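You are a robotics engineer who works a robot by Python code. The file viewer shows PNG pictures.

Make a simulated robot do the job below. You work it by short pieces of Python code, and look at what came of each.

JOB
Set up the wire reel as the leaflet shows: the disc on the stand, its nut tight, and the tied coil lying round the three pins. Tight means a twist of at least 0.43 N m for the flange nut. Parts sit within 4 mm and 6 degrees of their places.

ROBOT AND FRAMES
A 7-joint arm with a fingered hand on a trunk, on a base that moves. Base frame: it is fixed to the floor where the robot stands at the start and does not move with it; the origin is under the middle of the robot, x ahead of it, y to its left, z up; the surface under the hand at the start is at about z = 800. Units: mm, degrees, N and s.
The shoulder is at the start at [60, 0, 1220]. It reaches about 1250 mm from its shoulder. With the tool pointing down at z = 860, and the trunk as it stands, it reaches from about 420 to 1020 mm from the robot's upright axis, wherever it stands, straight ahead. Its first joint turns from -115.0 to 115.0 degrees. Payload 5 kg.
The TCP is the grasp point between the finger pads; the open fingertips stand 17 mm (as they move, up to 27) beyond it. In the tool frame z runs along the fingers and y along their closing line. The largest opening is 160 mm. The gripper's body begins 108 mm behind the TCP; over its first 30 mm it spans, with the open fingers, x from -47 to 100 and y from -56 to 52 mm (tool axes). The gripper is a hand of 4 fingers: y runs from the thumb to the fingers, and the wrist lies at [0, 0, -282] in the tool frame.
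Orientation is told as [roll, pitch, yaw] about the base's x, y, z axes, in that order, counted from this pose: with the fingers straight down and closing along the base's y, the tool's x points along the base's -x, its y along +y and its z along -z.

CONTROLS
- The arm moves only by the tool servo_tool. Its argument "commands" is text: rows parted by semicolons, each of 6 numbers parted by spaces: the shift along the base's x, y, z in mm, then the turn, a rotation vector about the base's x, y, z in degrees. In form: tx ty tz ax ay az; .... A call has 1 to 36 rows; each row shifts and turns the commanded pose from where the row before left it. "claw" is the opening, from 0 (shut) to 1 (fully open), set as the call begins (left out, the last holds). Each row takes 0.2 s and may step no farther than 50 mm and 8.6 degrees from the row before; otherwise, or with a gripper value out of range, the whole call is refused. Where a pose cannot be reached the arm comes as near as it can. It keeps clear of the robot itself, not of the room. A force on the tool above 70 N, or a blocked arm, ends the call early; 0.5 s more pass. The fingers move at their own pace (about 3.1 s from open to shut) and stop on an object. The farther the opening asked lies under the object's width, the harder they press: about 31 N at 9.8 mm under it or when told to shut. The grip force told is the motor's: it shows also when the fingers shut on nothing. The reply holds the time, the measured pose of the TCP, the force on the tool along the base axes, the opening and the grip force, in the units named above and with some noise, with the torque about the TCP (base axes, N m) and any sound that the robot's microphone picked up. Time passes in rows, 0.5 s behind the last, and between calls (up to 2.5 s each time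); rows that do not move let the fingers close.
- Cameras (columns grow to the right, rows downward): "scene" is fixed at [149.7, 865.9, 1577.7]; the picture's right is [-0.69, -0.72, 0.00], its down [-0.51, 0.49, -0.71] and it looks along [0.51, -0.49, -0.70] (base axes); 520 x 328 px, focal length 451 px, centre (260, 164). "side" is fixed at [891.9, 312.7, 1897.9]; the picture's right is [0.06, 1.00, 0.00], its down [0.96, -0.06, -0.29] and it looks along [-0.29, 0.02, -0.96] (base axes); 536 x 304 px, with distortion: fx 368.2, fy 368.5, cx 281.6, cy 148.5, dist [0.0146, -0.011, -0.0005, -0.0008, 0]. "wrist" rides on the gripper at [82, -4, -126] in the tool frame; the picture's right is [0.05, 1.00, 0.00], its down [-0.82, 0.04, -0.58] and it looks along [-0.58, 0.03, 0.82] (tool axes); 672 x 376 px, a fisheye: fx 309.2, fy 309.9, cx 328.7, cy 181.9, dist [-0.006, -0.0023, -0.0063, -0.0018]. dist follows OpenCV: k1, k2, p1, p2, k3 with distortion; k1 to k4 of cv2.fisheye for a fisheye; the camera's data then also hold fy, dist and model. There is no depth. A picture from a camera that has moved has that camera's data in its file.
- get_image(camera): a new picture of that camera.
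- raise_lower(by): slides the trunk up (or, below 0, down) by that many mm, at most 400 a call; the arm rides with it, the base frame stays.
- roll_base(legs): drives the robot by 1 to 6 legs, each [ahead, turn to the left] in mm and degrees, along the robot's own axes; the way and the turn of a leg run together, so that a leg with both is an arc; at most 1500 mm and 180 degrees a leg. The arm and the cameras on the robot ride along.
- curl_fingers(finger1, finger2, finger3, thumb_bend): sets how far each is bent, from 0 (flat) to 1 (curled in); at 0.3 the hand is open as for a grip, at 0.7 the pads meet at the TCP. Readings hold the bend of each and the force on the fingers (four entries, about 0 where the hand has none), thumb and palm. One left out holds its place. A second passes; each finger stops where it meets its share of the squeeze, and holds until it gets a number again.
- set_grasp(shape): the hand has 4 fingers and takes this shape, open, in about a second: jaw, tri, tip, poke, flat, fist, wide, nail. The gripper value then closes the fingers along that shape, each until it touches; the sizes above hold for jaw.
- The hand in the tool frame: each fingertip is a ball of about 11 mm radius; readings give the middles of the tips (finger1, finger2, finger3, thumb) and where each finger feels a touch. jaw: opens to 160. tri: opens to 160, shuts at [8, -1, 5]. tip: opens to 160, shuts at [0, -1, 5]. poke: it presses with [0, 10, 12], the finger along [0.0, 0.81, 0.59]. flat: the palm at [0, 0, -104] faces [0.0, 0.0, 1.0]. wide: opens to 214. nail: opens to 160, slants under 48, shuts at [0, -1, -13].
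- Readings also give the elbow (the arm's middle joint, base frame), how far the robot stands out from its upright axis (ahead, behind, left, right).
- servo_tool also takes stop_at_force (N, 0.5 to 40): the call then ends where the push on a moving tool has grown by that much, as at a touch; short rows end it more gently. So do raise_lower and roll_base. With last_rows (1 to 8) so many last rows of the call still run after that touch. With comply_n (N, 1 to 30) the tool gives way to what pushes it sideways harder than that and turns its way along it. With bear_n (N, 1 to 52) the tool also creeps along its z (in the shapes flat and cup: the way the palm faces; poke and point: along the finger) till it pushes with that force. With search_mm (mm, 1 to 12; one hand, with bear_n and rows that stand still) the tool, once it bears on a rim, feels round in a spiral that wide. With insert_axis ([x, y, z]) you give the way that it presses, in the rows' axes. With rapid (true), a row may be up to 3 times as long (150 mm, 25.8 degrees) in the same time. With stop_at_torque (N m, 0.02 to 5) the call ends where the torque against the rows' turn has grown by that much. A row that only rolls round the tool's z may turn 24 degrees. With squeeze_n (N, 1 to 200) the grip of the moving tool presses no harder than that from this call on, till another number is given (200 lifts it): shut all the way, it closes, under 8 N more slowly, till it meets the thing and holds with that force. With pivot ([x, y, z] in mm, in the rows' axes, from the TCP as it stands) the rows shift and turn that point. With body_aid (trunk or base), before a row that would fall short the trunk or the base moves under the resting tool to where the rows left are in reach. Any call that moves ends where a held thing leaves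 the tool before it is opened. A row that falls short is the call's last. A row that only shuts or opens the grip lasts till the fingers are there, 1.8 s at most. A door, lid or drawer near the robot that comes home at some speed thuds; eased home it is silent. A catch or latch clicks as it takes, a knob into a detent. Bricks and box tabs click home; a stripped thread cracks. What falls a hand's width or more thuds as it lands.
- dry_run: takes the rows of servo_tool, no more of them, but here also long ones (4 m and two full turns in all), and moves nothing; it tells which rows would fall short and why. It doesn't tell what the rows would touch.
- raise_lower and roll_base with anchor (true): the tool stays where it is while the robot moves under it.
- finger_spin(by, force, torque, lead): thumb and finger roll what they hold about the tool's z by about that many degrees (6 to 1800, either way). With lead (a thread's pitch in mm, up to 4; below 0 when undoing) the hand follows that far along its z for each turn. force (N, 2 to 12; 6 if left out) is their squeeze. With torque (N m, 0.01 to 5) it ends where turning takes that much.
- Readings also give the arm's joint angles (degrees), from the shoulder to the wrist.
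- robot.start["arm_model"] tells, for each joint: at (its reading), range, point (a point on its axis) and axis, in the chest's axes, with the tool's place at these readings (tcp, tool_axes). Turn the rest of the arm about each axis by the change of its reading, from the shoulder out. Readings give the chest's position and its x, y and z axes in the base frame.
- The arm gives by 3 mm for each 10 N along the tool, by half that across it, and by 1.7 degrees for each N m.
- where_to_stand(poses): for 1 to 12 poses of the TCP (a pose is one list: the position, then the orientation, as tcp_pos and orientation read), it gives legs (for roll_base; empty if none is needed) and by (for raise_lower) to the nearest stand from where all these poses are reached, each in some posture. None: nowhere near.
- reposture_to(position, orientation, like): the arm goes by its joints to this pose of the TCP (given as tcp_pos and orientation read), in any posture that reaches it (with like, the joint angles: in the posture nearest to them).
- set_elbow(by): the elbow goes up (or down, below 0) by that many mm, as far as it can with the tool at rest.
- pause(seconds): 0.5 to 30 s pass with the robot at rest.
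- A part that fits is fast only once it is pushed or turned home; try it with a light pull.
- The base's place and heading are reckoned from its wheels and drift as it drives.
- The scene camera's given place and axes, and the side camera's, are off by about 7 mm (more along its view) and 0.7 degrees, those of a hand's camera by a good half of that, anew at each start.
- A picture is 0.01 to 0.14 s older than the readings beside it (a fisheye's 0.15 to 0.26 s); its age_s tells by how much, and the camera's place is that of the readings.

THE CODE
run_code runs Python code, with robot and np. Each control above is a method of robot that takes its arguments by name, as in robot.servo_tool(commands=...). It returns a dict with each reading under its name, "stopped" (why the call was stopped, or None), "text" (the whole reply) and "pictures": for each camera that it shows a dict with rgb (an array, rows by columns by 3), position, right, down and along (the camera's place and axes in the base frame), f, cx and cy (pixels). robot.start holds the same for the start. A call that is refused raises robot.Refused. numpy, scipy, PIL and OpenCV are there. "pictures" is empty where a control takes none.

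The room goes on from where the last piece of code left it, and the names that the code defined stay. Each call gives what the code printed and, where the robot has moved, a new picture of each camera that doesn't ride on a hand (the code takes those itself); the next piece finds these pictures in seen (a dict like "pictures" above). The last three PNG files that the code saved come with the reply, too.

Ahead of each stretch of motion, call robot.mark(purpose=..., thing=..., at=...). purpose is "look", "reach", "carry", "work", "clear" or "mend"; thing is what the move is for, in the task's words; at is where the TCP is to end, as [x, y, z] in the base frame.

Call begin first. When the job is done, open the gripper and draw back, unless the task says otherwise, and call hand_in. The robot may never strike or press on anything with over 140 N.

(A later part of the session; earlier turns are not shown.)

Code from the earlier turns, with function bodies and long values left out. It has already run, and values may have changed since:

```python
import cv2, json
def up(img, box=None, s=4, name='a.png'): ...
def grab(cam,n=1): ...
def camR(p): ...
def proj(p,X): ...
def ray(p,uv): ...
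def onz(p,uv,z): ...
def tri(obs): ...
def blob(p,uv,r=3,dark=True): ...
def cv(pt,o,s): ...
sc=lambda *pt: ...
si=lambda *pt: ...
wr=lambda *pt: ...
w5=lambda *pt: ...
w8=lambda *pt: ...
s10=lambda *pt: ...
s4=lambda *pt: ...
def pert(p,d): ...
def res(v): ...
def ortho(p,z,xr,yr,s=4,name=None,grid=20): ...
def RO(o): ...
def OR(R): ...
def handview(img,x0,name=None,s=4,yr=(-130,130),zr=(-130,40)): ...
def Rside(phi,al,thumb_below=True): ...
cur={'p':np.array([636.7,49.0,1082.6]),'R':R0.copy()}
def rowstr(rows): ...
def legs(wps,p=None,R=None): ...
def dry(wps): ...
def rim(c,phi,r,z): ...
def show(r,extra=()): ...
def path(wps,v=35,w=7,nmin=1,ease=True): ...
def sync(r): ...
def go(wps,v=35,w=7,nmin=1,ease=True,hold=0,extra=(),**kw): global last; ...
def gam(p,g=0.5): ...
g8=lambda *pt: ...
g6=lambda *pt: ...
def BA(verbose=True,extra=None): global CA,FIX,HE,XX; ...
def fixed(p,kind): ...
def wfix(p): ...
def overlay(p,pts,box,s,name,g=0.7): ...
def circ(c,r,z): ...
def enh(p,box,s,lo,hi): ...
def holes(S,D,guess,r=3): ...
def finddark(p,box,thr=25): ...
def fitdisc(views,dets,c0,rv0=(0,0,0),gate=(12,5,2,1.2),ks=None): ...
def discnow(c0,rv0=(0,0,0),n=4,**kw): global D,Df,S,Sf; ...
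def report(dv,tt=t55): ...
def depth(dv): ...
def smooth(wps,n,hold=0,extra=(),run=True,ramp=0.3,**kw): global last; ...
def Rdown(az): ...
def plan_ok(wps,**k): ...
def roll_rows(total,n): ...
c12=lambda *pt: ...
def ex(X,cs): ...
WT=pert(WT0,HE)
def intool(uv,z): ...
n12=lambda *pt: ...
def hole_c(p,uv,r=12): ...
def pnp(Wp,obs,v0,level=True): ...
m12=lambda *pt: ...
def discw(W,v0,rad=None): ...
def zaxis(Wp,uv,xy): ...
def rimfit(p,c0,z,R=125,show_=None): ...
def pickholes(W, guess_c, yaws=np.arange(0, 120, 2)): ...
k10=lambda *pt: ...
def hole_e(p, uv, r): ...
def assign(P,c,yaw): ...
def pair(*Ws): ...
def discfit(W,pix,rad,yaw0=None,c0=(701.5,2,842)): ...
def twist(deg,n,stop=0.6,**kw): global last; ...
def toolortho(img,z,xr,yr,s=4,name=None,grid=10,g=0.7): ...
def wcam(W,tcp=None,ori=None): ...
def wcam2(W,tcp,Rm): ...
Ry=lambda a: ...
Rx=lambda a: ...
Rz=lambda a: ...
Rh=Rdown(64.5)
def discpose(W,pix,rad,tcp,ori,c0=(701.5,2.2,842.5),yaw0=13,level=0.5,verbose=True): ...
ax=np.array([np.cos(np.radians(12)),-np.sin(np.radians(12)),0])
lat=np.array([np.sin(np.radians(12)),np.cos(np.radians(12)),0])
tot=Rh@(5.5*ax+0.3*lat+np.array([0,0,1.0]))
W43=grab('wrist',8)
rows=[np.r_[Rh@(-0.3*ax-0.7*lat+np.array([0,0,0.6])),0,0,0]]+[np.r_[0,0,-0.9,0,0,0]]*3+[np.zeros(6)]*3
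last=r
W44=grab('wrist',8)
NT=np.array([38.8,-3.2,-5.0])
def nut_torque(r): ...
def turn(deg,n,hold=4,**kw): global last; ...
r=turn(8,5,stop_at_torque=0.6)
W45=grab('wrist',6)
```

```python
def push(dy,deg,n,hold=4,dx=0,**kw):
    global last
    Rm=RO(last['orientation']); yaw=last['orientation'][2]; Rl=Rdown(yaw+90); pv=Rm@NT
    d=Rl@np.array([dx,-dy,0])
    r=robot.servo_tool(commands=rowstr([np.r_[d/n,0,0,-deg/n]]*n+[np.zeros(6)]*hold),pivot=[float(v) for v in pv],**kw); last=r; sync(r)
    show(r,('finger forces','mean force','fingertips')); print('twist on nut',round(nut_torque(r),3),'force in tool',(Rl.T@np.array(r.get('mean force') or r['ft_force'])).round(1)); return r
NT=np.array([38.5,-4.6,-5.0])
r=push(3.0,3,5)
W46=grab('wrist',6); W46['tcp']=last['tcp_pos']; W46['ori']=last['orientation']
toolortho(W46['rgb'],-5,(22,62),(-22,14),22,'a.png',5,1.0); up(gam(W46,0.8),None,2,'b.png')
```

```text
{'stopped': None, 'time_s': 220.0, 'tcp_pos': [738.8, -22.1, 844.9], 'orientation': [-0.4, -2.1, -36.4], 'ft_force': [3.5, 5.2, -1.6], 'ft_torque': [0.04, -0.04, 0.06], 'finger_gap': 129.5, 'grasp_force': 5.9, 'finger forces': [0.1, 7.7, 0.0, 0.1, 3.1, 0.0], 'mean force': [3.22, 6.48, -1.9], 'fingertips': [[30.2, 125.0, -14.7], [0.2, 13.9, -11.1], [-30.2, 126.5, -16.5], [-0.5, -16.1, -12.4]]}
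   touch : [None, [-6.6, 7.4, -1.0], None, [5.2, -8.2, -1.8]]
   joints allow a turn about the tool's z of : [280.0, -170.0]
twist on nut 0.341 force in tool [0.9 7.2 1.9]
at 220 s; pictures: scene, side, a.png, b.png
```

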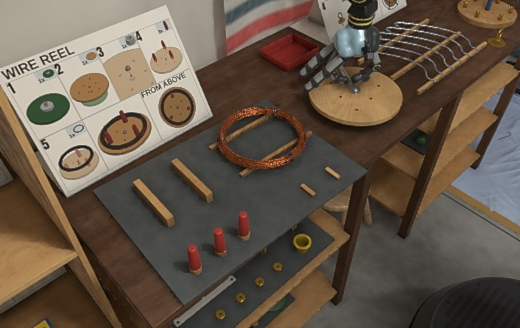

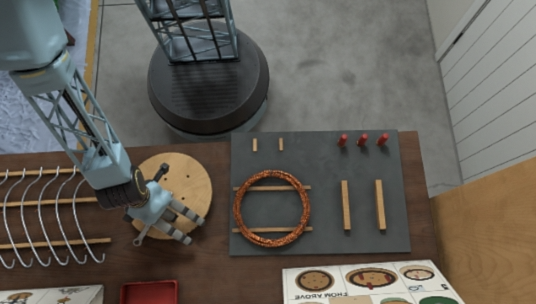

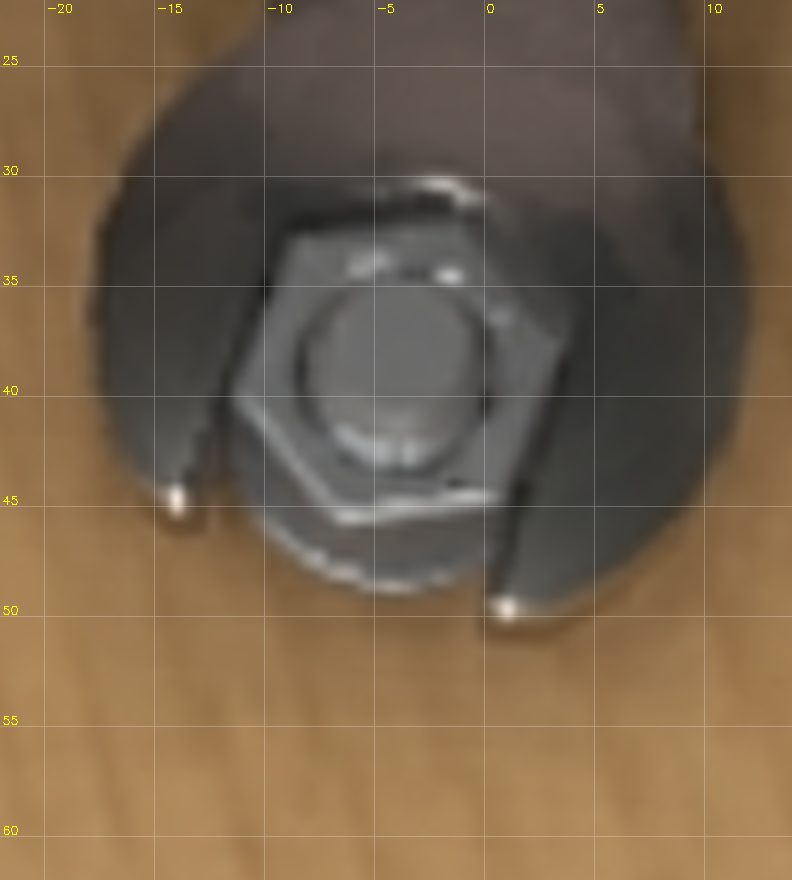

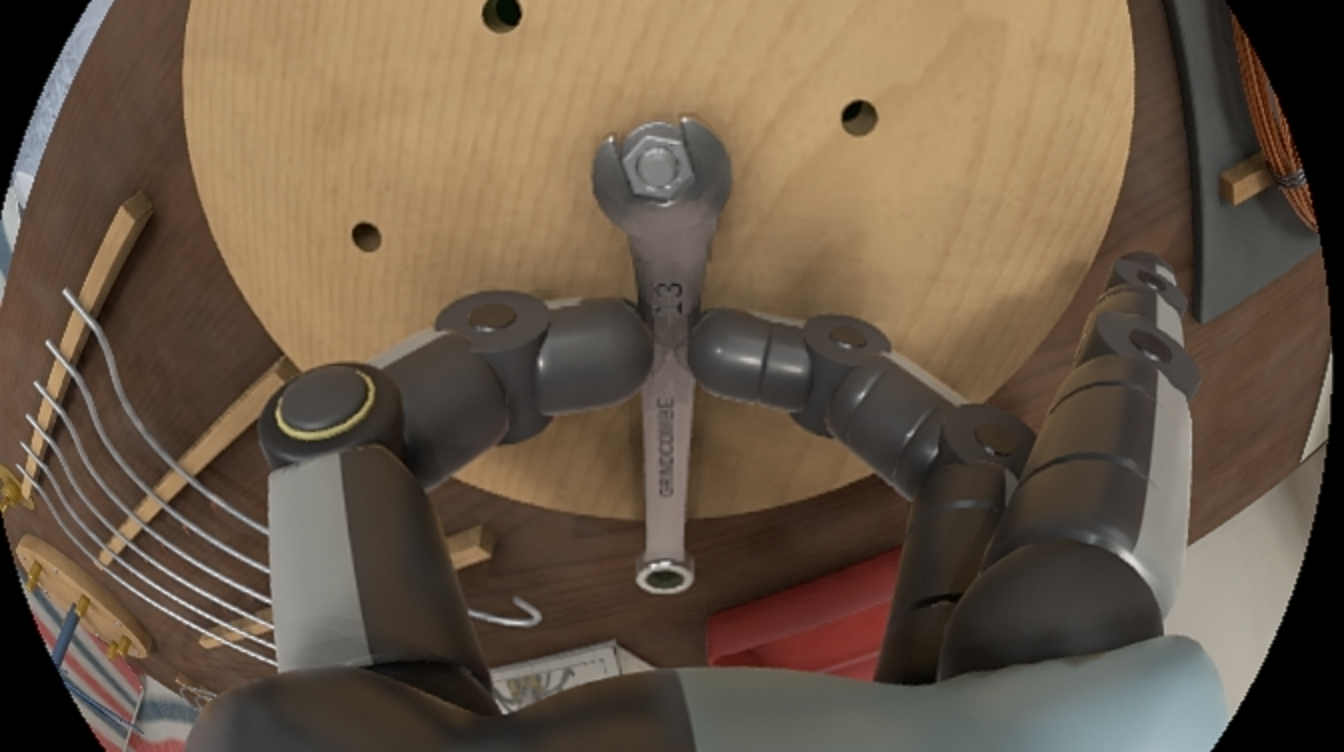

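```python
NT=np.array([38.5,-3.7,-5.0])
r=push(2.0,7,6)
W47=grab('wrist',6); W47['tcp']=last['tcp_pos']; W47['ori']=last['orientation']
toolortho(W47['rgb'],-5,(22,62),(-22,14),22,'a.png',5,1.0); up(gam(W47,0.8),None,2,'b.png')
```

```text
{'stopped': None, 'time_s': 222.1, 'tcp_pos': [735.5, -26.2, 844.9], 'orientation': [-0.3, -2.1, -43.2], 'ft_force': [3.1, 9.0, 0.8], 'ft_torque': [0.01, -0.02, 0.08], 'finger_gap': 128.7, 'grasp_force': 5.1, 'finger forces': [0.0, 10.0, 0.0, 0.0, 0.4, 0.0], 'mean force': [3.61, 8.77, 1.95], 'fingertips': [[30.2, 125.0, -14.7], [-0.2, 17.4, -9.5], [-30.2, 126.5, -16.5], [0.5, -15.0, -13.2]]}
   touch : [None, [-6.6, 10.4, 0.2], None, [7.7, -5.5, -3.2]]
   joints allow a turn about the tool's z of : [270.0, -170.0]
twist on nut 0.435 force in tool [ 2.3  9.2 -1.9]
at 222 s; pictures: scene, side, a.png, b.png
```

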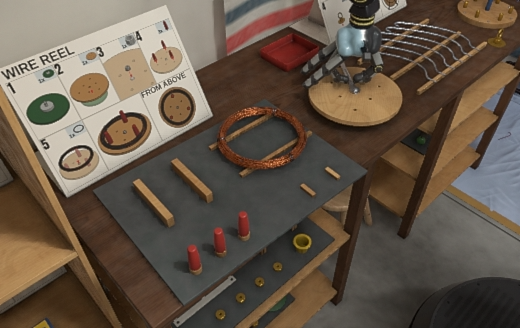

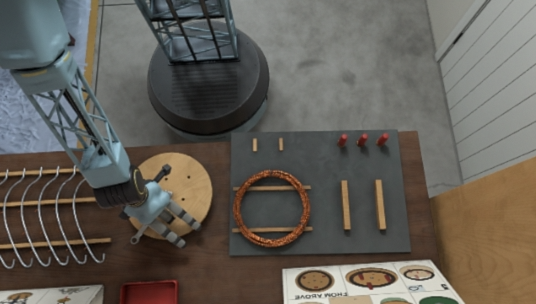

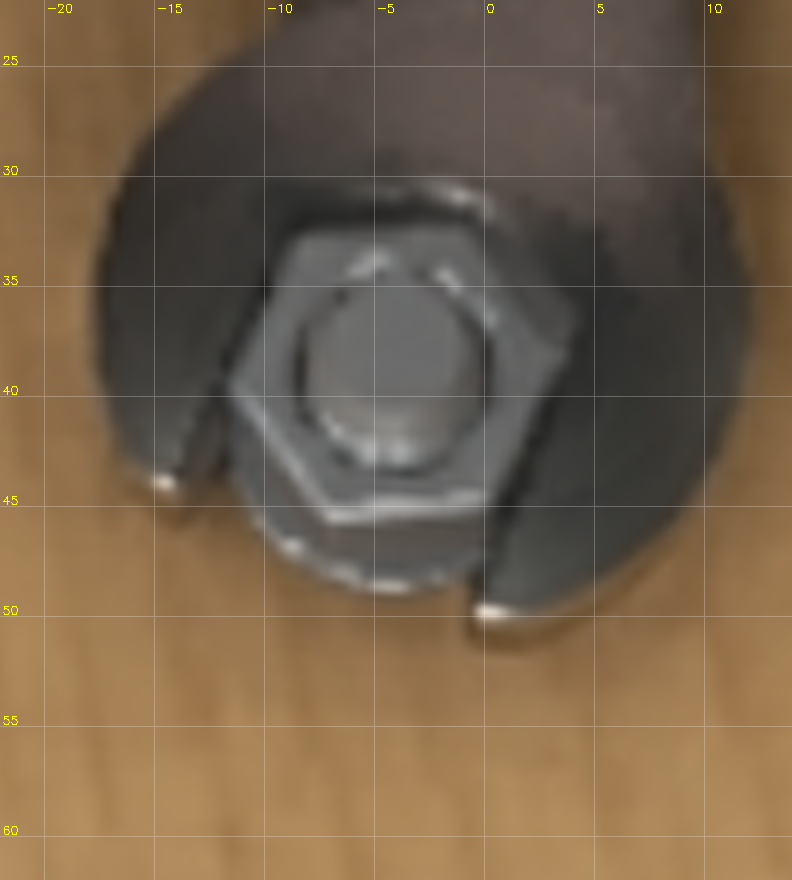

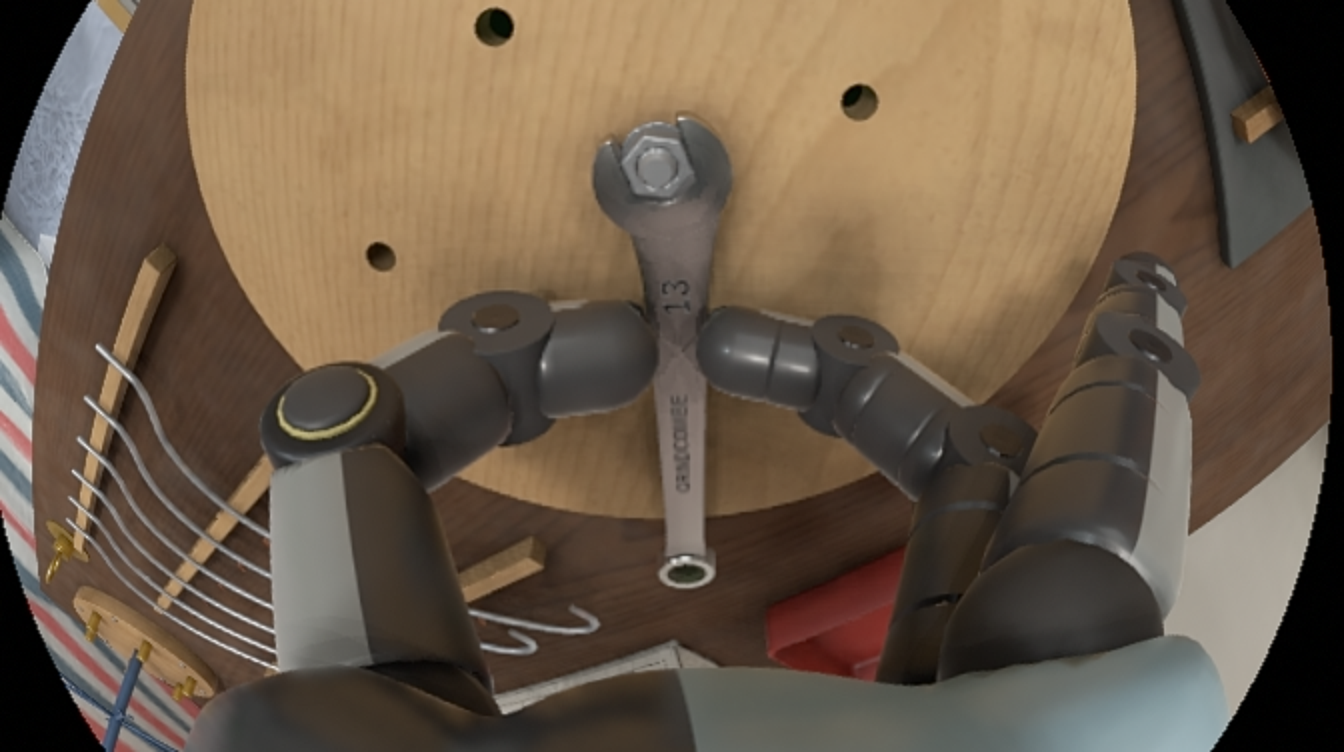

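```python
v44=discpose(W44,[(175,92.5),(431,77.5)],[12,14],W44['tcp'],W44['ori'],c0=(703.8,-1,843))
v47=discpose(W47,[(190,128),(247,13.5),(429.5,51)],[12,13,14],W47['tcp'],W47['ori'],c0=(703.8,-1,843))
```

```text
disc [704.13  -1.45 842.07  -0.05   0.2   12.7 ] ['o_r', 'i_l'] nrim 47 res [ 0.4 -0.1 -0.2 -0. ] rim rms 0.15195705074353094
disc [704.04  -1.72 842.37   0.18   0.37  10.52] ['o_r', 'i_near', 'i_l'] nrim 46 res [ 0.3 -0.2  0.1  0.1 -0.4 -0. ] rim rms 0.1700189640447424
at 222 s; pictures: none, as the robot has not moved
```

```python
def push(dy,deg,n,hold=4,dx=0,dz=0,**kw):
    global last
    Rm=RO(last['orientation']); yaw=last['orientation'][2]; Rl=Rdown(yaw+90); pv=Rm@NT
    d=Rl@np.array([dx,-dy,-dz])
    r=robot.servo_tool(commands=rowstr([np.r_[d/n,0,0,-deg/n]]*n+[np.zeros(6)]*hold),pivot=[float(v) for v in pv],**kw); last=r; sync(r)
    show(r,('finger forces','mean force','fingertips')); print('twist on nut',round(nut_torque(r),3),'force in tool',(Rl.T@np.array(r.get('mean force') or r['ft_force'])).round(1)); return r
r=push(3.0,7,6,dz=1.3)
W48=grab('wrist',6); W48['tcp']=last['tcp_pos']; W48['ori']=last['orientation']
toolortho(W48['rgb'],-5,(22,62),(-22,14),22,'a.png',5,1.0); up(gam(W48,0.8),None,2,'b.png')
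```

```text
{'stopped': 'stopped in row 3: the held thing left the tool; the commanded pose is now the measured one', 'time_s': 223.1, 'tcp_pos': [735.4, -26.2, 845.0], 'orientation': [-0.2, -2.2, -44.5], 'ft_force': [2.5, 3.3, 0.2], 'ft_torque': [-0.02, 0.0, 0.07], 'finger_gap': 129.1, 'grasp_force': 4.6, 'finger forces': [0.0, 6.8, 0.0, 0.1, 2.6, 0.0], 'mean force': None, 'fingertips': [[30.2, 125.0, -14.7], [-0.2, 16.2, -10.4], [-30.2, 126.5, -16.5], [0.0, -15.6, -13.6]]}
   touch : [None, [-5.3, 9.6, 0.2], None, [8.3, -6.9, -2.1]]
   joints allow a turn about the tool's z of : [270.0, -170.0]
   stopped in row 3 : the held thing left the tool; the commanded pose is now the measured one
twist on nut 0.231 force in tool [ 0.4  4.1 -0.2]
at 223 s; pictures: scene, side, a.png, b.png
```

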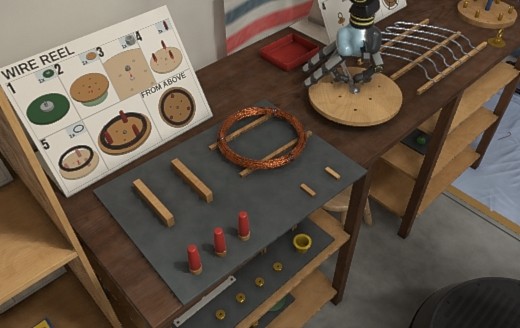

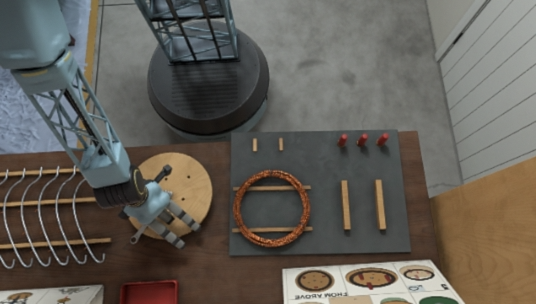

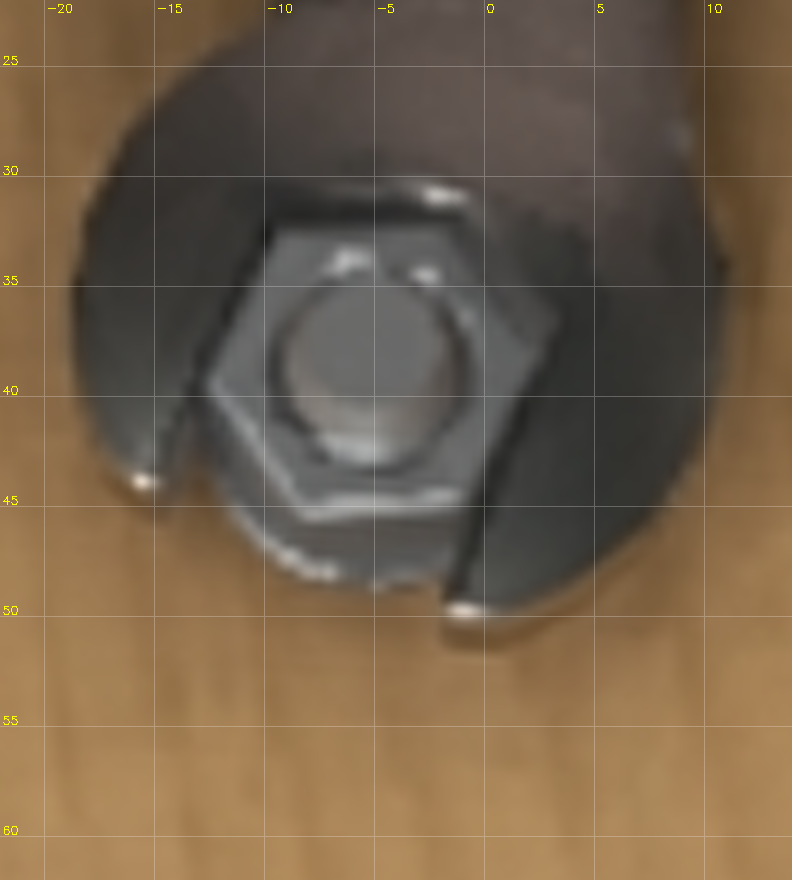

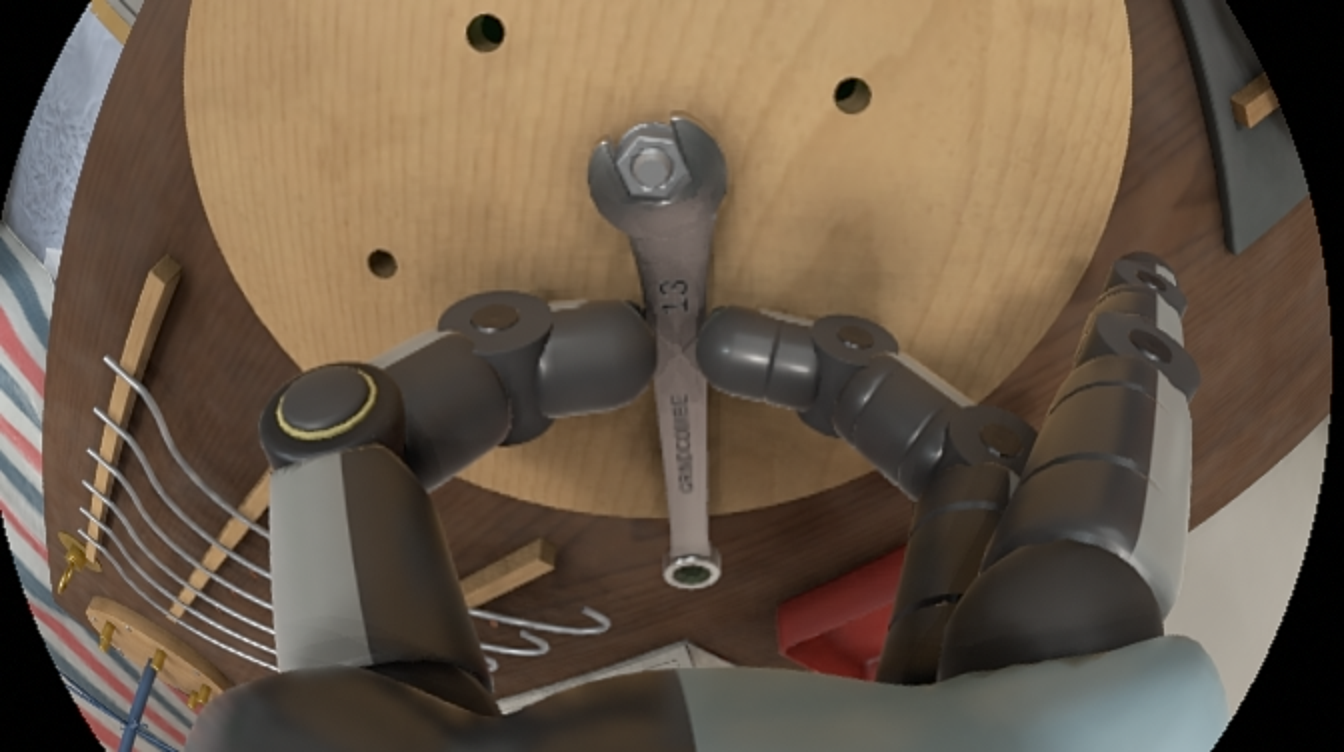

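```python
def hexangle(W,c,z=-6.0,r=6.4):
    # angle (tool frame) of the flats from edge responses on the 3 free sides + all
    g=W['frgb'].mean(2).astype(np.float32); best=[]
    def score(v):
        s=0
        for k in range(6):
            a=np.radians(v[2]+30+60*k); n=np.array([np.cos(a),np.sin(a)]); t=np.array([-n[1],n[0]])
            pts=np.array([v[:2]+n*v[3]+t*u for u in np.linspace(-2.8,2.8,9)])
            f=lambda o:(lambda uv:cv2.remap(g,uv[None,:,0],uv[None,:,1],cv2.INTER_CUBIC)[0])(proj(WT,np.c_[pts+n*o,np.full(9,z)]).astype(np.float32))
            s+=np.mean(f(-0.35)-f(0.35))
        return s
    from scipy.optimize import minimize
    out=[minimize(lambda v:-score(v),np.r_[c,a0,r],method='Nelder-Mead',options=dict(xatol=0.02,fatol=0.01,initial_simplex=np.r_[c,a0,r]+np.vstack([np.zeros(4),np.diag([0.4,0.4,4,0.2])]))) for a0 in (-12,-20,-28)]
    o=min(out,key=lambda o:o.fun); return o.x,-o.fun
for W,c,pix in [(W44,(38.8,-3.2),[(175,92.5),(431,77.5)]),(W45,(38.5,-4.6),[(178,112),(428.5,63.5)]),(W46,(38.5,-3.8),[(183.5,118),(429.5,59)]),(W47,(38.6,-4),[(190,128),(247,13.5),(429.5,51)]),(W48,(38.6,-5),[(191,131.5),(242.5,16.5),(426.5,47.5)])]:
    v=discpose(W,pix,[12,13,14][:len(pix)] if len(pix)==3 else [12,14],W['tcp'],W['ori'],c0=(703.8,-1,843),yaw0=11.5,verbose=False)
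    h,s=hexangle(W,np.array(c))
    print('disc',v.round(2),'hex',h.round(2),round(s),'nut az',round(180+W['ori'][2]-h[2],1))
```

```text
disc [704.13  -1.45 842.07  -0.05   0.2   12.7 ] hex [ 39.27  -3.38 -13.97   6.48] 272 nut az 168.7
disc [703.06  -1.44 841.93  -0.01   0.31  12.62] hex [ 39.13  -4.93 -20.73   6.56] 258 nut az 167.3
disc [704.31  -1.98 842.66  -0.14   0.38  12.51] hex [ 39.25  -4.01 -21.83   6.51] 270 nut az 165.4
disc [704.04  -1.72 842.37   0.18   0.37  10.52] hex [ 39.31  -4.16 -25.61   6.5 ] 270 nut az 162.4
disc [703.8   -1.98 841.92   0.21   0.22  11.05] hex [ 39.26  -5.22 -26.06   6.44] 260 nut az 161.6
at 223 s; pictures: none, as the robot has not moved
```

```python
ring=onz(WT,[(346,286)],-4.5)[0]; head=np.array([37.2,-4.0,-5]); u=(ring-head); u[2]=0; u/=np.linalg.norm(u); print(ring,np.degrees(np.arctan2(-u[1],-u[0])))
Rl=Rdown(last['orientation'][2]+90); n_=np.array([u[1],-u[0],0]); n_*=np.sign(n_[1])
d=Rl@(45*u-1.0*n_+np.array([0,0,0.5])); print(d)
w=np.array([0.4,0.8,1,1,1,1,1,1,0.8,0.4]); w/=w.sum()
rows=[np.r_[d*k,0,0,0] for k in w]+[np.zeros(6)]*4
r=robot.servo_tool(commands=rowstr(rows),stop_at_force=12); last=r; sync(r); show(r,('finger forces','mean force','fingertips'))
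W49=grab('wrist',6); W49['tcp']=last['tcp_pos']; W49['ori']=last['orientation']; up(gam(W49,0.8),None,2,'b.png')
print('force in tool',(Rl.T@np.array(r.get('mean force') or r['ft_force'])).round(1))
```

```text
[-101.17   15.37   -4.5 ] -7.969965032279151
[ 35.56 -27.59  -0.5 ]
{'stopped': 'stopped in row 11: the held thing left the tool; the commanded pose is now the measured one', 'time_s': 225.7, 'tcp_pos': [768.3, -49.4, 844.9], 'orientation': [-0.2, -2.2, -44.5], 'ft_force': [4.4, 3.2, 0.7], 'ft_torque': [0.0, 0.02, 0.04], 'finger_gap': 127.1, 'grasp_force': 3.0, 'finger forces': [0.0, 5.1, 0.0, 0.0, 0.2, 0.0], 'mean force': None, 'fingertips': [[30.2, 125.0, -14.7], [0.2, 13.6, -10.8], [-30.2, 126.5, -16.5], [-0.3, -14.5, -14.9]]}
   touch : [None, [-6.7, 6.3, -0.9], None, None]
   joints allow a turn about the tool's z of : [270.0, -170.0]
   stopped in row 11 : the held thing left the tool; the commanded pose is now the measured one
force in tool [-0.9  5.4 -0.7]
at 226 s; pictures: scene, side, b.png
```

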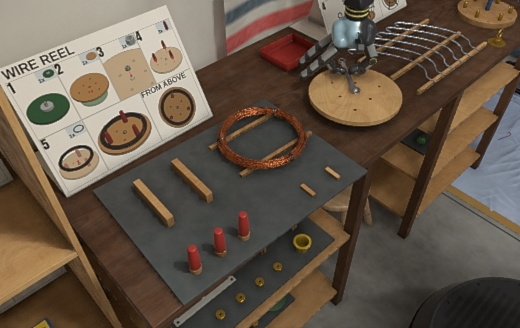

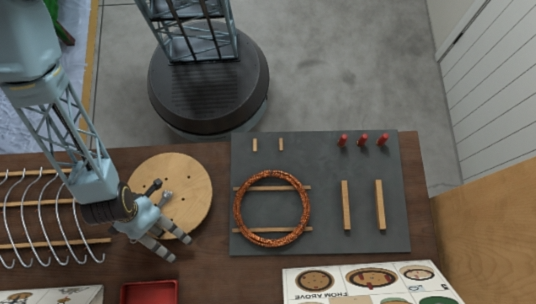

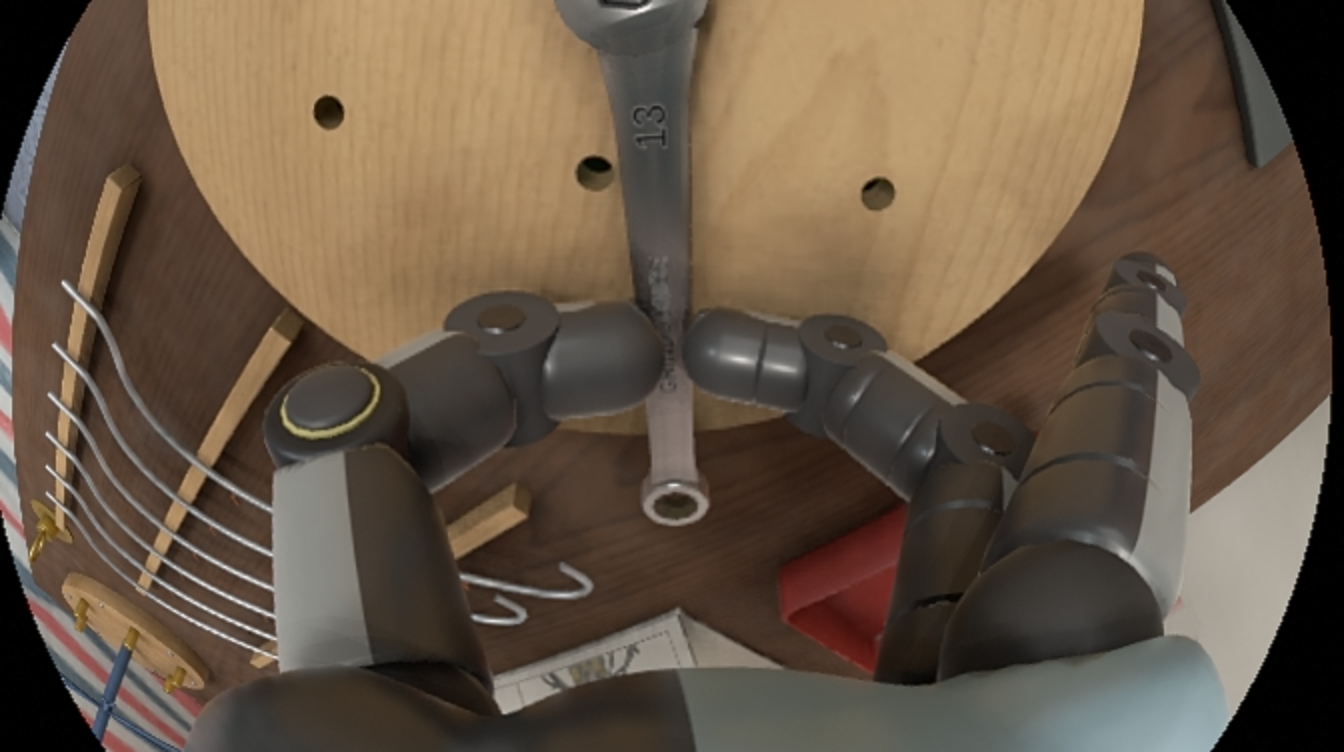

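```python
NUT=np.array([703.9,-1.7,848.0])
NT=RO(last['orientation']).T@(NUT-np.array(last['tcp_pos'])); print(NT)
r=push(0.0,6,6,hold=5)
W50=grab('wrist',6); W50['tcp']=last['tcp_pos']; W50['ori']=last['orientation']; up(gam(W50,0.8),None,2,'b.png')
v49=discpose(W49,[(164.5,56),(297,86.5),(439,96.5)],[12,13,13],W49['tcp'],W49['ori'],c0=(703.8,-1,843),yaw0=11)
```

```text
[ 79.19 -11.14  -6.11]
{'stopped': None, 'time_s': 227.9, 'tcp_pos': [762.2, -57.3, 845.3], 'orientation': [-0.4, -2.1, -50.6], 'ft_force': [0.1, -0.2, 0.1], 'ft_torque': [0.01, 0.0, -0.01], 'finger_gap': 127.2, 'grasp_force': 0.1, 'finger forces': [0.0, 0.1, 0.0, 0.0, 0.0, 0.0], 'mean force': [0.09, -0.17, -0.06], 'fingertips': [[30.2, 125.0, -14.7], [0.9, 7.6, -13.8], [-30.2, 126.5, -16.5], [-0.3, -14.5, -14.9]]}
   joints allow a turn about the tool's z of : [260.0, -170.0]
twist on nut -0.015 force in tool [-0.2 -0.1  0.1]
disc [702.55  -1.48 842.96   0.16   0.18  10.64] ['o_r', 'i_r', 'o_far'] nrim 38 res [ 0.4  0.   0.  -0.1 -0.4 -0.1] rim rms 0.13652518936611893
at 228 s; pictures: scene, side, b.png
```

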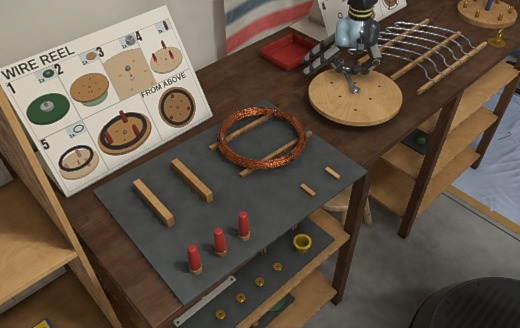

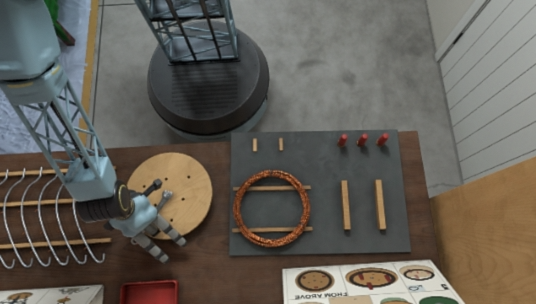

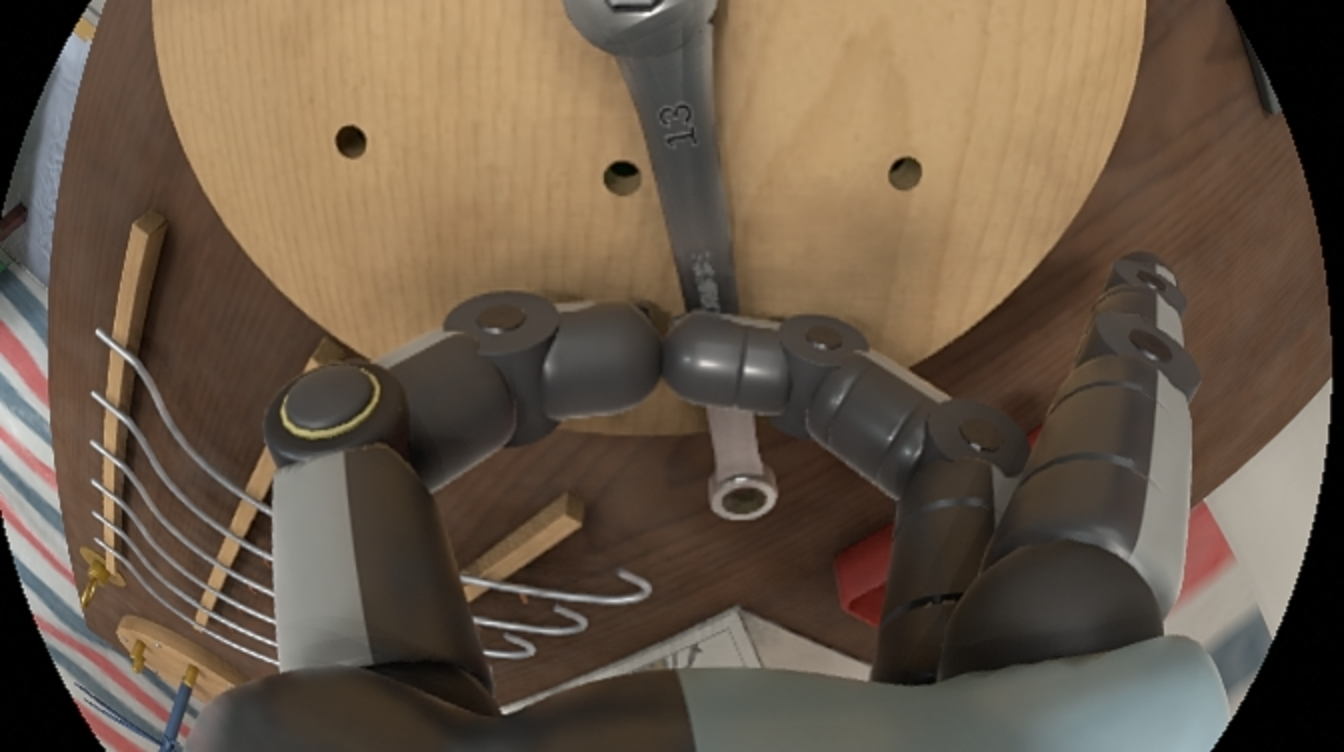

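```python
v50=discpose(W50,[(175.5,70.5),(311,88.5),(452.5,86.5)],[12,13,13],W50['tcp'],W50['ori'],c0=(703.8,-1,843),yaw0=11)
C50=wcam2(W50,W50['tcp'],RO(W50['ori'])); C49=wcam2(W49,W49['tcp'],RO(W49['ori']))
for C,px,v in ((C49,(337.5,252),v49),(C50,(371.5,248.5),v50)):
    rg=onz(C,[px],850.5)[0]; print(rg,np.linalg.norm(rg[:2]-v[:2]),np.degrees(np.arctan2(rg[1]-v[1],rg[0]-v[0])))
C50['rgb']=gam(W50,0.8); ortho(C50,847,(680,860),(-120,30),5,'a.png',10)
```

```text
disc [703.38  -2.39 843.16   0.13   0.34  10.65] ['o_r', 'i_r', 'o_far'] nrim 39 res [ 0.4 -0.   0.  -0.1 -0.4 -0.1] rim rms 0.8583869463880872
[820.58 -90.99 850.5 ] 148.13721210457643 -37.17542597841773
[823.36 -87.88 850.5 ] 147.32345957362452 -35.469939793630815
at 228 s; pictures: a.png
```

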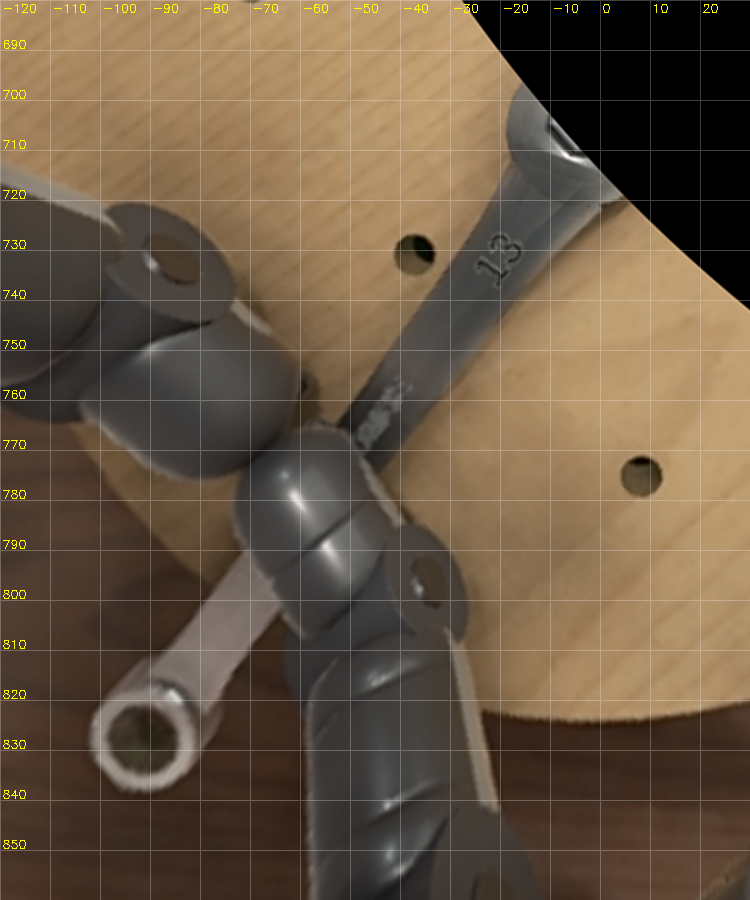

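```python
robot.mark(purpose="mend",thing="spanner (take it again after the nail slipped off)",at=[786,-58.6,841])
Rp=Rdown(54.5)
r=go([((770,-57,849),Rdown(45)@Ry(-1.5)),((786.1,-58.6,850),Rp)],v=7,w=4,hold=2,claw=23/160,extra=('fingertips','finger forces'))
W51=grab('wrist',4); W51['tcp']=last['tcp_pos']; W51['ori']=last['orientation']; up(gam(W51,0.8),None,2,'b.png')
toolortho(W51['rgb'],last['tcp_pos'][2]-847.5,(-70,75),(-60,60),5,'a.png',10,0.8)
```

```text
{'stopped': None, 'time_s': 229.8, 'tcp_pos': [786.1, -59.1, 850.5], 'orientation': [0.0, -0.1, -35.4], 'ft_force': [-0.8, -0.5, -0.5], 'ft_torque': [0.02, -0.01, -0.02], 'finger_gap': 22.4, 'grasp_force': 0.1, 'fingertips': [[30.2, 125.0, -14.7], [0.5, 21.8, -10.9], [-30.1, 125.6, -15.3], [-0.7, -24.5, -14.2]], 'finger forces': [0.0, 0.0, 0.0, 0.0, 0.0, 0.0]}
   mean force : [-0.03, 0.04, -0.19]
   joints allow a turn about the tool's z of : [270.0, -150.0]
  cmd [786.1 -58.6 850. ] [  0.    0.  -35.5]
at 230 s; pictures: scene, side, b.png, a.png
```

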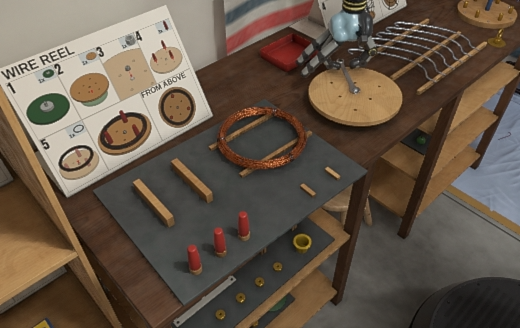

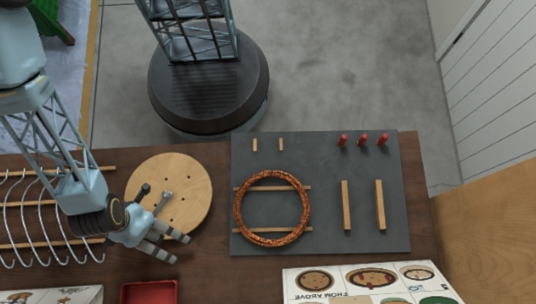

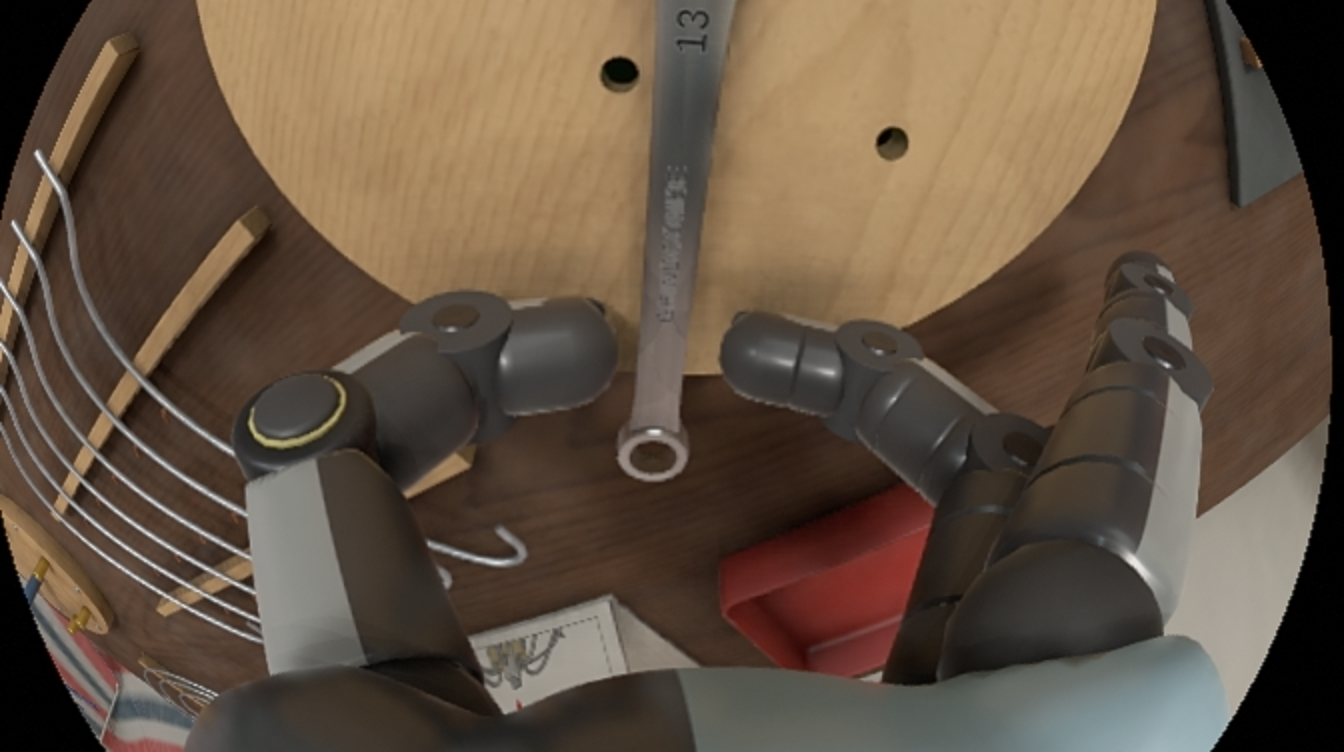

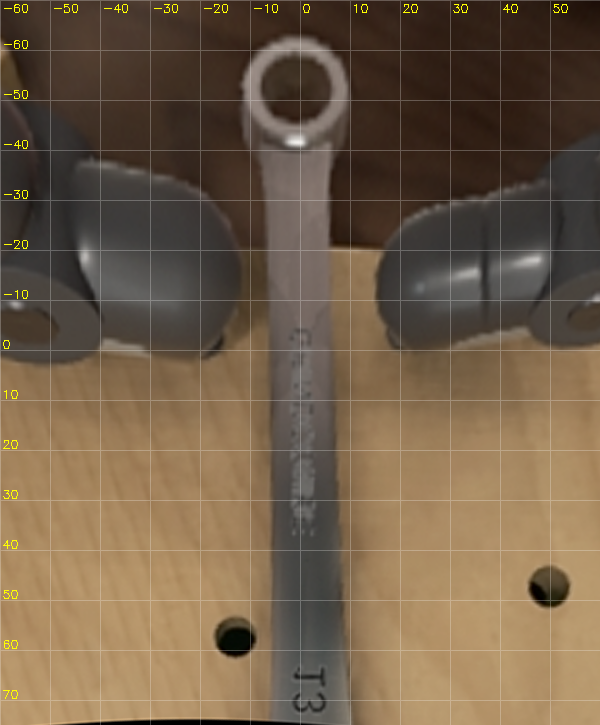

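```python
d=Rp@np.array([0,1.5,0])
r=go([(np.r_[cur['p'][:2]+d[:2],838.5],Rp)],v=2.5,ease=False,hold=2,stop_at_force=2.0,extra=('finger forces',))
r=robot.servo_tool(commands=rowstr([np.zeros(6)]*5),claw=0,squeeze_n=200,bear_n=2); last=r; sync(r); show(r,('finger forces','fingertips','mean force','bend'))
W52=grab('wrist',4); W52['tcp']=last['tcp_pos']; W52['ori']=last['orientation']; up(gam(W52,0.8),None,2,'b.png')
```

```text
{'stopped': None, 'time_s': 231.4, 'tcp_pos': [786.1, -58.3, 839.1], 'orientation': [0.0, -0.1, -35.4], 'ft_force': [-0.6, 0.2, 0.5], 'ft_torque': [0.01, 0.01, 0.03], 'finger_gap': 22.6, 'grasp_force': 0.0, 'finger forces': [0.0, 0.5, 0.0, 0.0, 0.2, 0.0]}
   mean force : [0.01, 0.38, 0.44]
   touch : [None, [6.2, 15.8, -2.8], None, None]
   joints allow a turn about the tool's z of : [270.0, -160.0]
  cmd [786.97 -57.38 838.5 ] [  0.    0.  -35.5]
{'stopped': None, 'time_s': 234.1, 'tcp_pos': [788.8, -57.5, 836.9], 'orientation': [0.0, -0.1, -35.4], 'ft_force': [2.1, -2.3, 3.1], 'ft_torque': [0.06, 0.02, -0.05], 'finger_gap': 3.6, 'grasp_force': 17.8, 'finger forces': [0.0, 13.1, 0.1, 0.0, 14.4, 0.0], 'fingertips': [[30.1, 111.1, -4.2], [-0.3, 11.6, -10.7], [-29.9, 109.9, -3.4], [0.3, -15.5, -13.5]], 'mean force': [2.1, -1.24, 2.41], 'bend': [0.14, 0.74, 0.14, 0.59]}
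   touch : [None, [0.6, 5.3, -2.8], None, [-1.4, -9.0, -3.3]]
   joints allow a turn about the tool's z of : [270.0, -160.0]
at 234 s; pictures: scene, side, b.png
```

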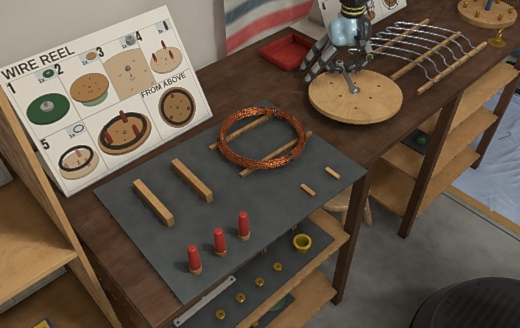

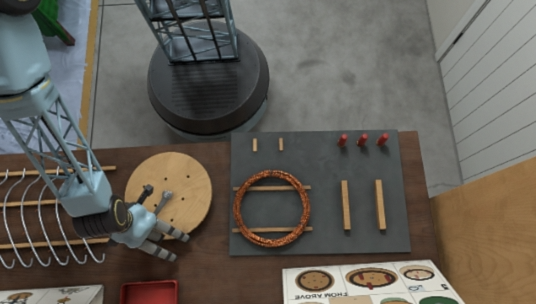

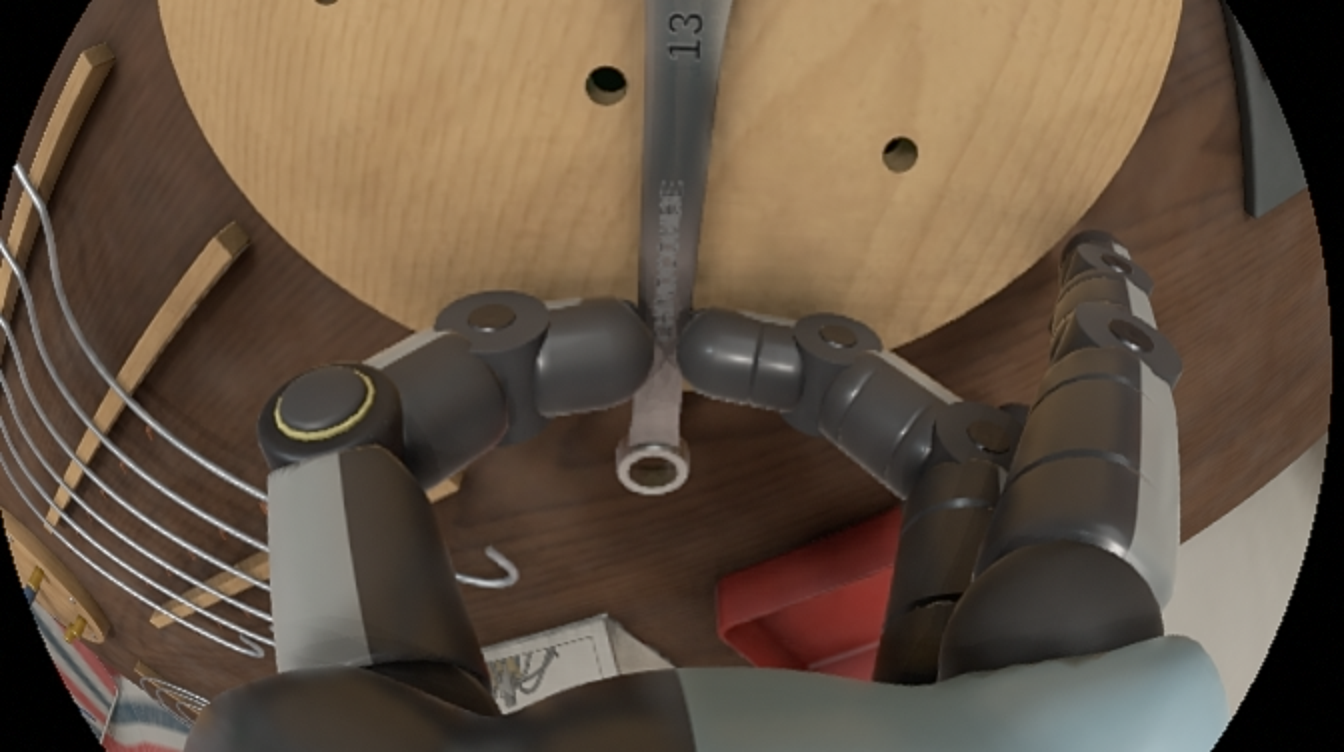

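```python
robot.mark(purpose="work",thing="flange nut (tighten with the spanner)",at=[778,-70,840])
v52=discpose(W52,[(303,42.5),(450,77)],[15,14],W52['tcp'],W52['ori'],c0=(703.8,-1,842),yaw0=11,level=3)
v51=discpose(W51,[(310,37),(446,71.5)],[14,13],W51['tcp'],W51['ori'],c0=(703.8,-1,842),yaw0=11,level=3)
r=robot.curl_fingers(finger1=0,finger3=0); last=r; show(r,('finger forces','fingertips','bend'))
```

```text
disc [705.63  -1.81 843.27   1.73   2.55  11.28] ['i_r', 'o_far'] nrim 36 res [ 0.2  0.  -0.4 -0.1] rim rms 0.7056367072286934
disc [703.97  -0.84 843.69   0.16   0.31  10.44] ['i_r', 'o_far'] nrim 38 res [ 0.2  0.  -0.4 -0.1] rim rms 1.4544616348769897
{'stopped': None, 'time_s': 235.1, 'tcp_pos': [788.8, -57.4, 836.9], 'orientation': [0.0, -0.1, -35.4], 'ft_force': [3.7, -1.3, 2.8], 'ft_torque': [0.03, 0.03, -0.07], 'finger_gap': 129.2, 'grasp_force': 16.0, 'finger forces': [0.0, 15.1, 0.0, 0.0, 16.6, 0.0], 'fingertips': [[30.9, 124.2, -15.3], [-0.3, 11.6, -10.7], [-30.1, 125.6, -15.7], [0.3, -15.5, -13.5]], 'bend': [0.01, 0.74, 0.0, 0.59]}
   mean force : [2.48, -1.34, 2.7]
   touch : [None, [0.7, 4.9, -1.4], None, [-2.4, -7.8, -3.0]]
at 235 s; pictures: scene, side
```

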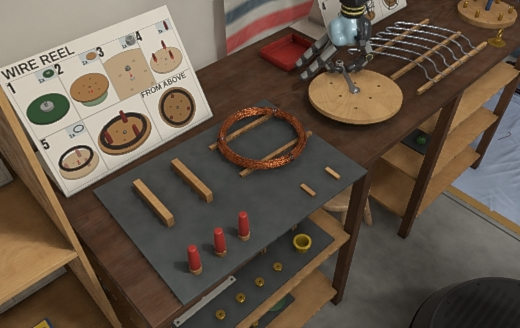

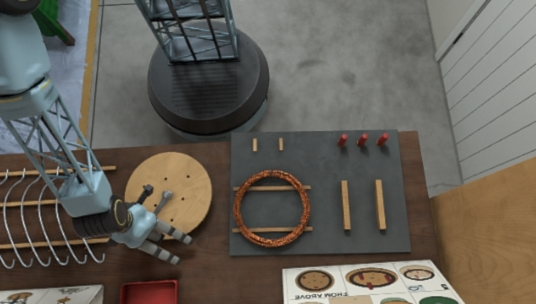

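```python
NUT=np.array([703.9,-1.3,848.0])
r=robot.servo_tool(commands=rowstr([np.r_[-0.5,0.35,1.7,0,0,0]]*3)); last=r; sync(r); show(r,('finger forces',))
NT=RO(last['orientation']).T@(NUT-np.array(last['tcp_pos'])); print(NT)
r=push(0.0,6.5,7,hold=5)
W53=grab('wrist',6); W53['tcp']=last['tcp_pos']; W53['ori']=last['orientation']; up(gam(W53,0.8),None,2,'b.png')
```

```text
{'stopped': None, 'time_s': 236.0, 'tcp_pos': [787.9, -58.2, 842.3], 'orientation': [-0.1, -0.1, -35.6], 'ft_force': [4.4, -0.6, 0.3], 'ft_torque': [-0.02, 0.0, -0.1], 'finger_gap': 129.1, 'grasp_force': 15.9, 'finger forces': [0.0, 14.9, 0.1, 0.0, 16.8, 0.1]}
   touch : [None, [3.4, 4.7, -1.9], None, [-2.0, -8.3, -2.6]]
   joints allow a turn about the tool's z of : [270.0, -160.0]
[101.41  -2.64  -5.87]
{'stopped': None, 'time_s': 238.5, 'tcp_pos': [780.7, -66.3, 842.4], 'orientation': [0.3, -0.2, -42.0], 'ft_force': [10.4, 0.2, 1.3], 'ft_torque': [0.05, 0.02, -0.02], 'finger_gap': 128.4, 'grasp_force': 19.2, 'finger forces': [0.0, 18.9, 0.0, 0.0, 19.8, 0.0], 'mean force': [9.67, 0.29, 0.58], 'fingertips': [[29.7, 124.0, -14.0], [-0.3, 11.6, -10.7], [-30.1, 125.6, -15.7], [0.3, -15.5, -13.5]]}
   touch : [None, [-0.1, 4.1, -2.7], None, [-1.6, -8.1, -3.1]]
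   joints allow a turn about the tool's z of : [270.0, -160.0]
twist on nut 0.639 force in tool [-7.7  5.9 -0.6]
at 239 s; pictures: scene, side, b.png
```

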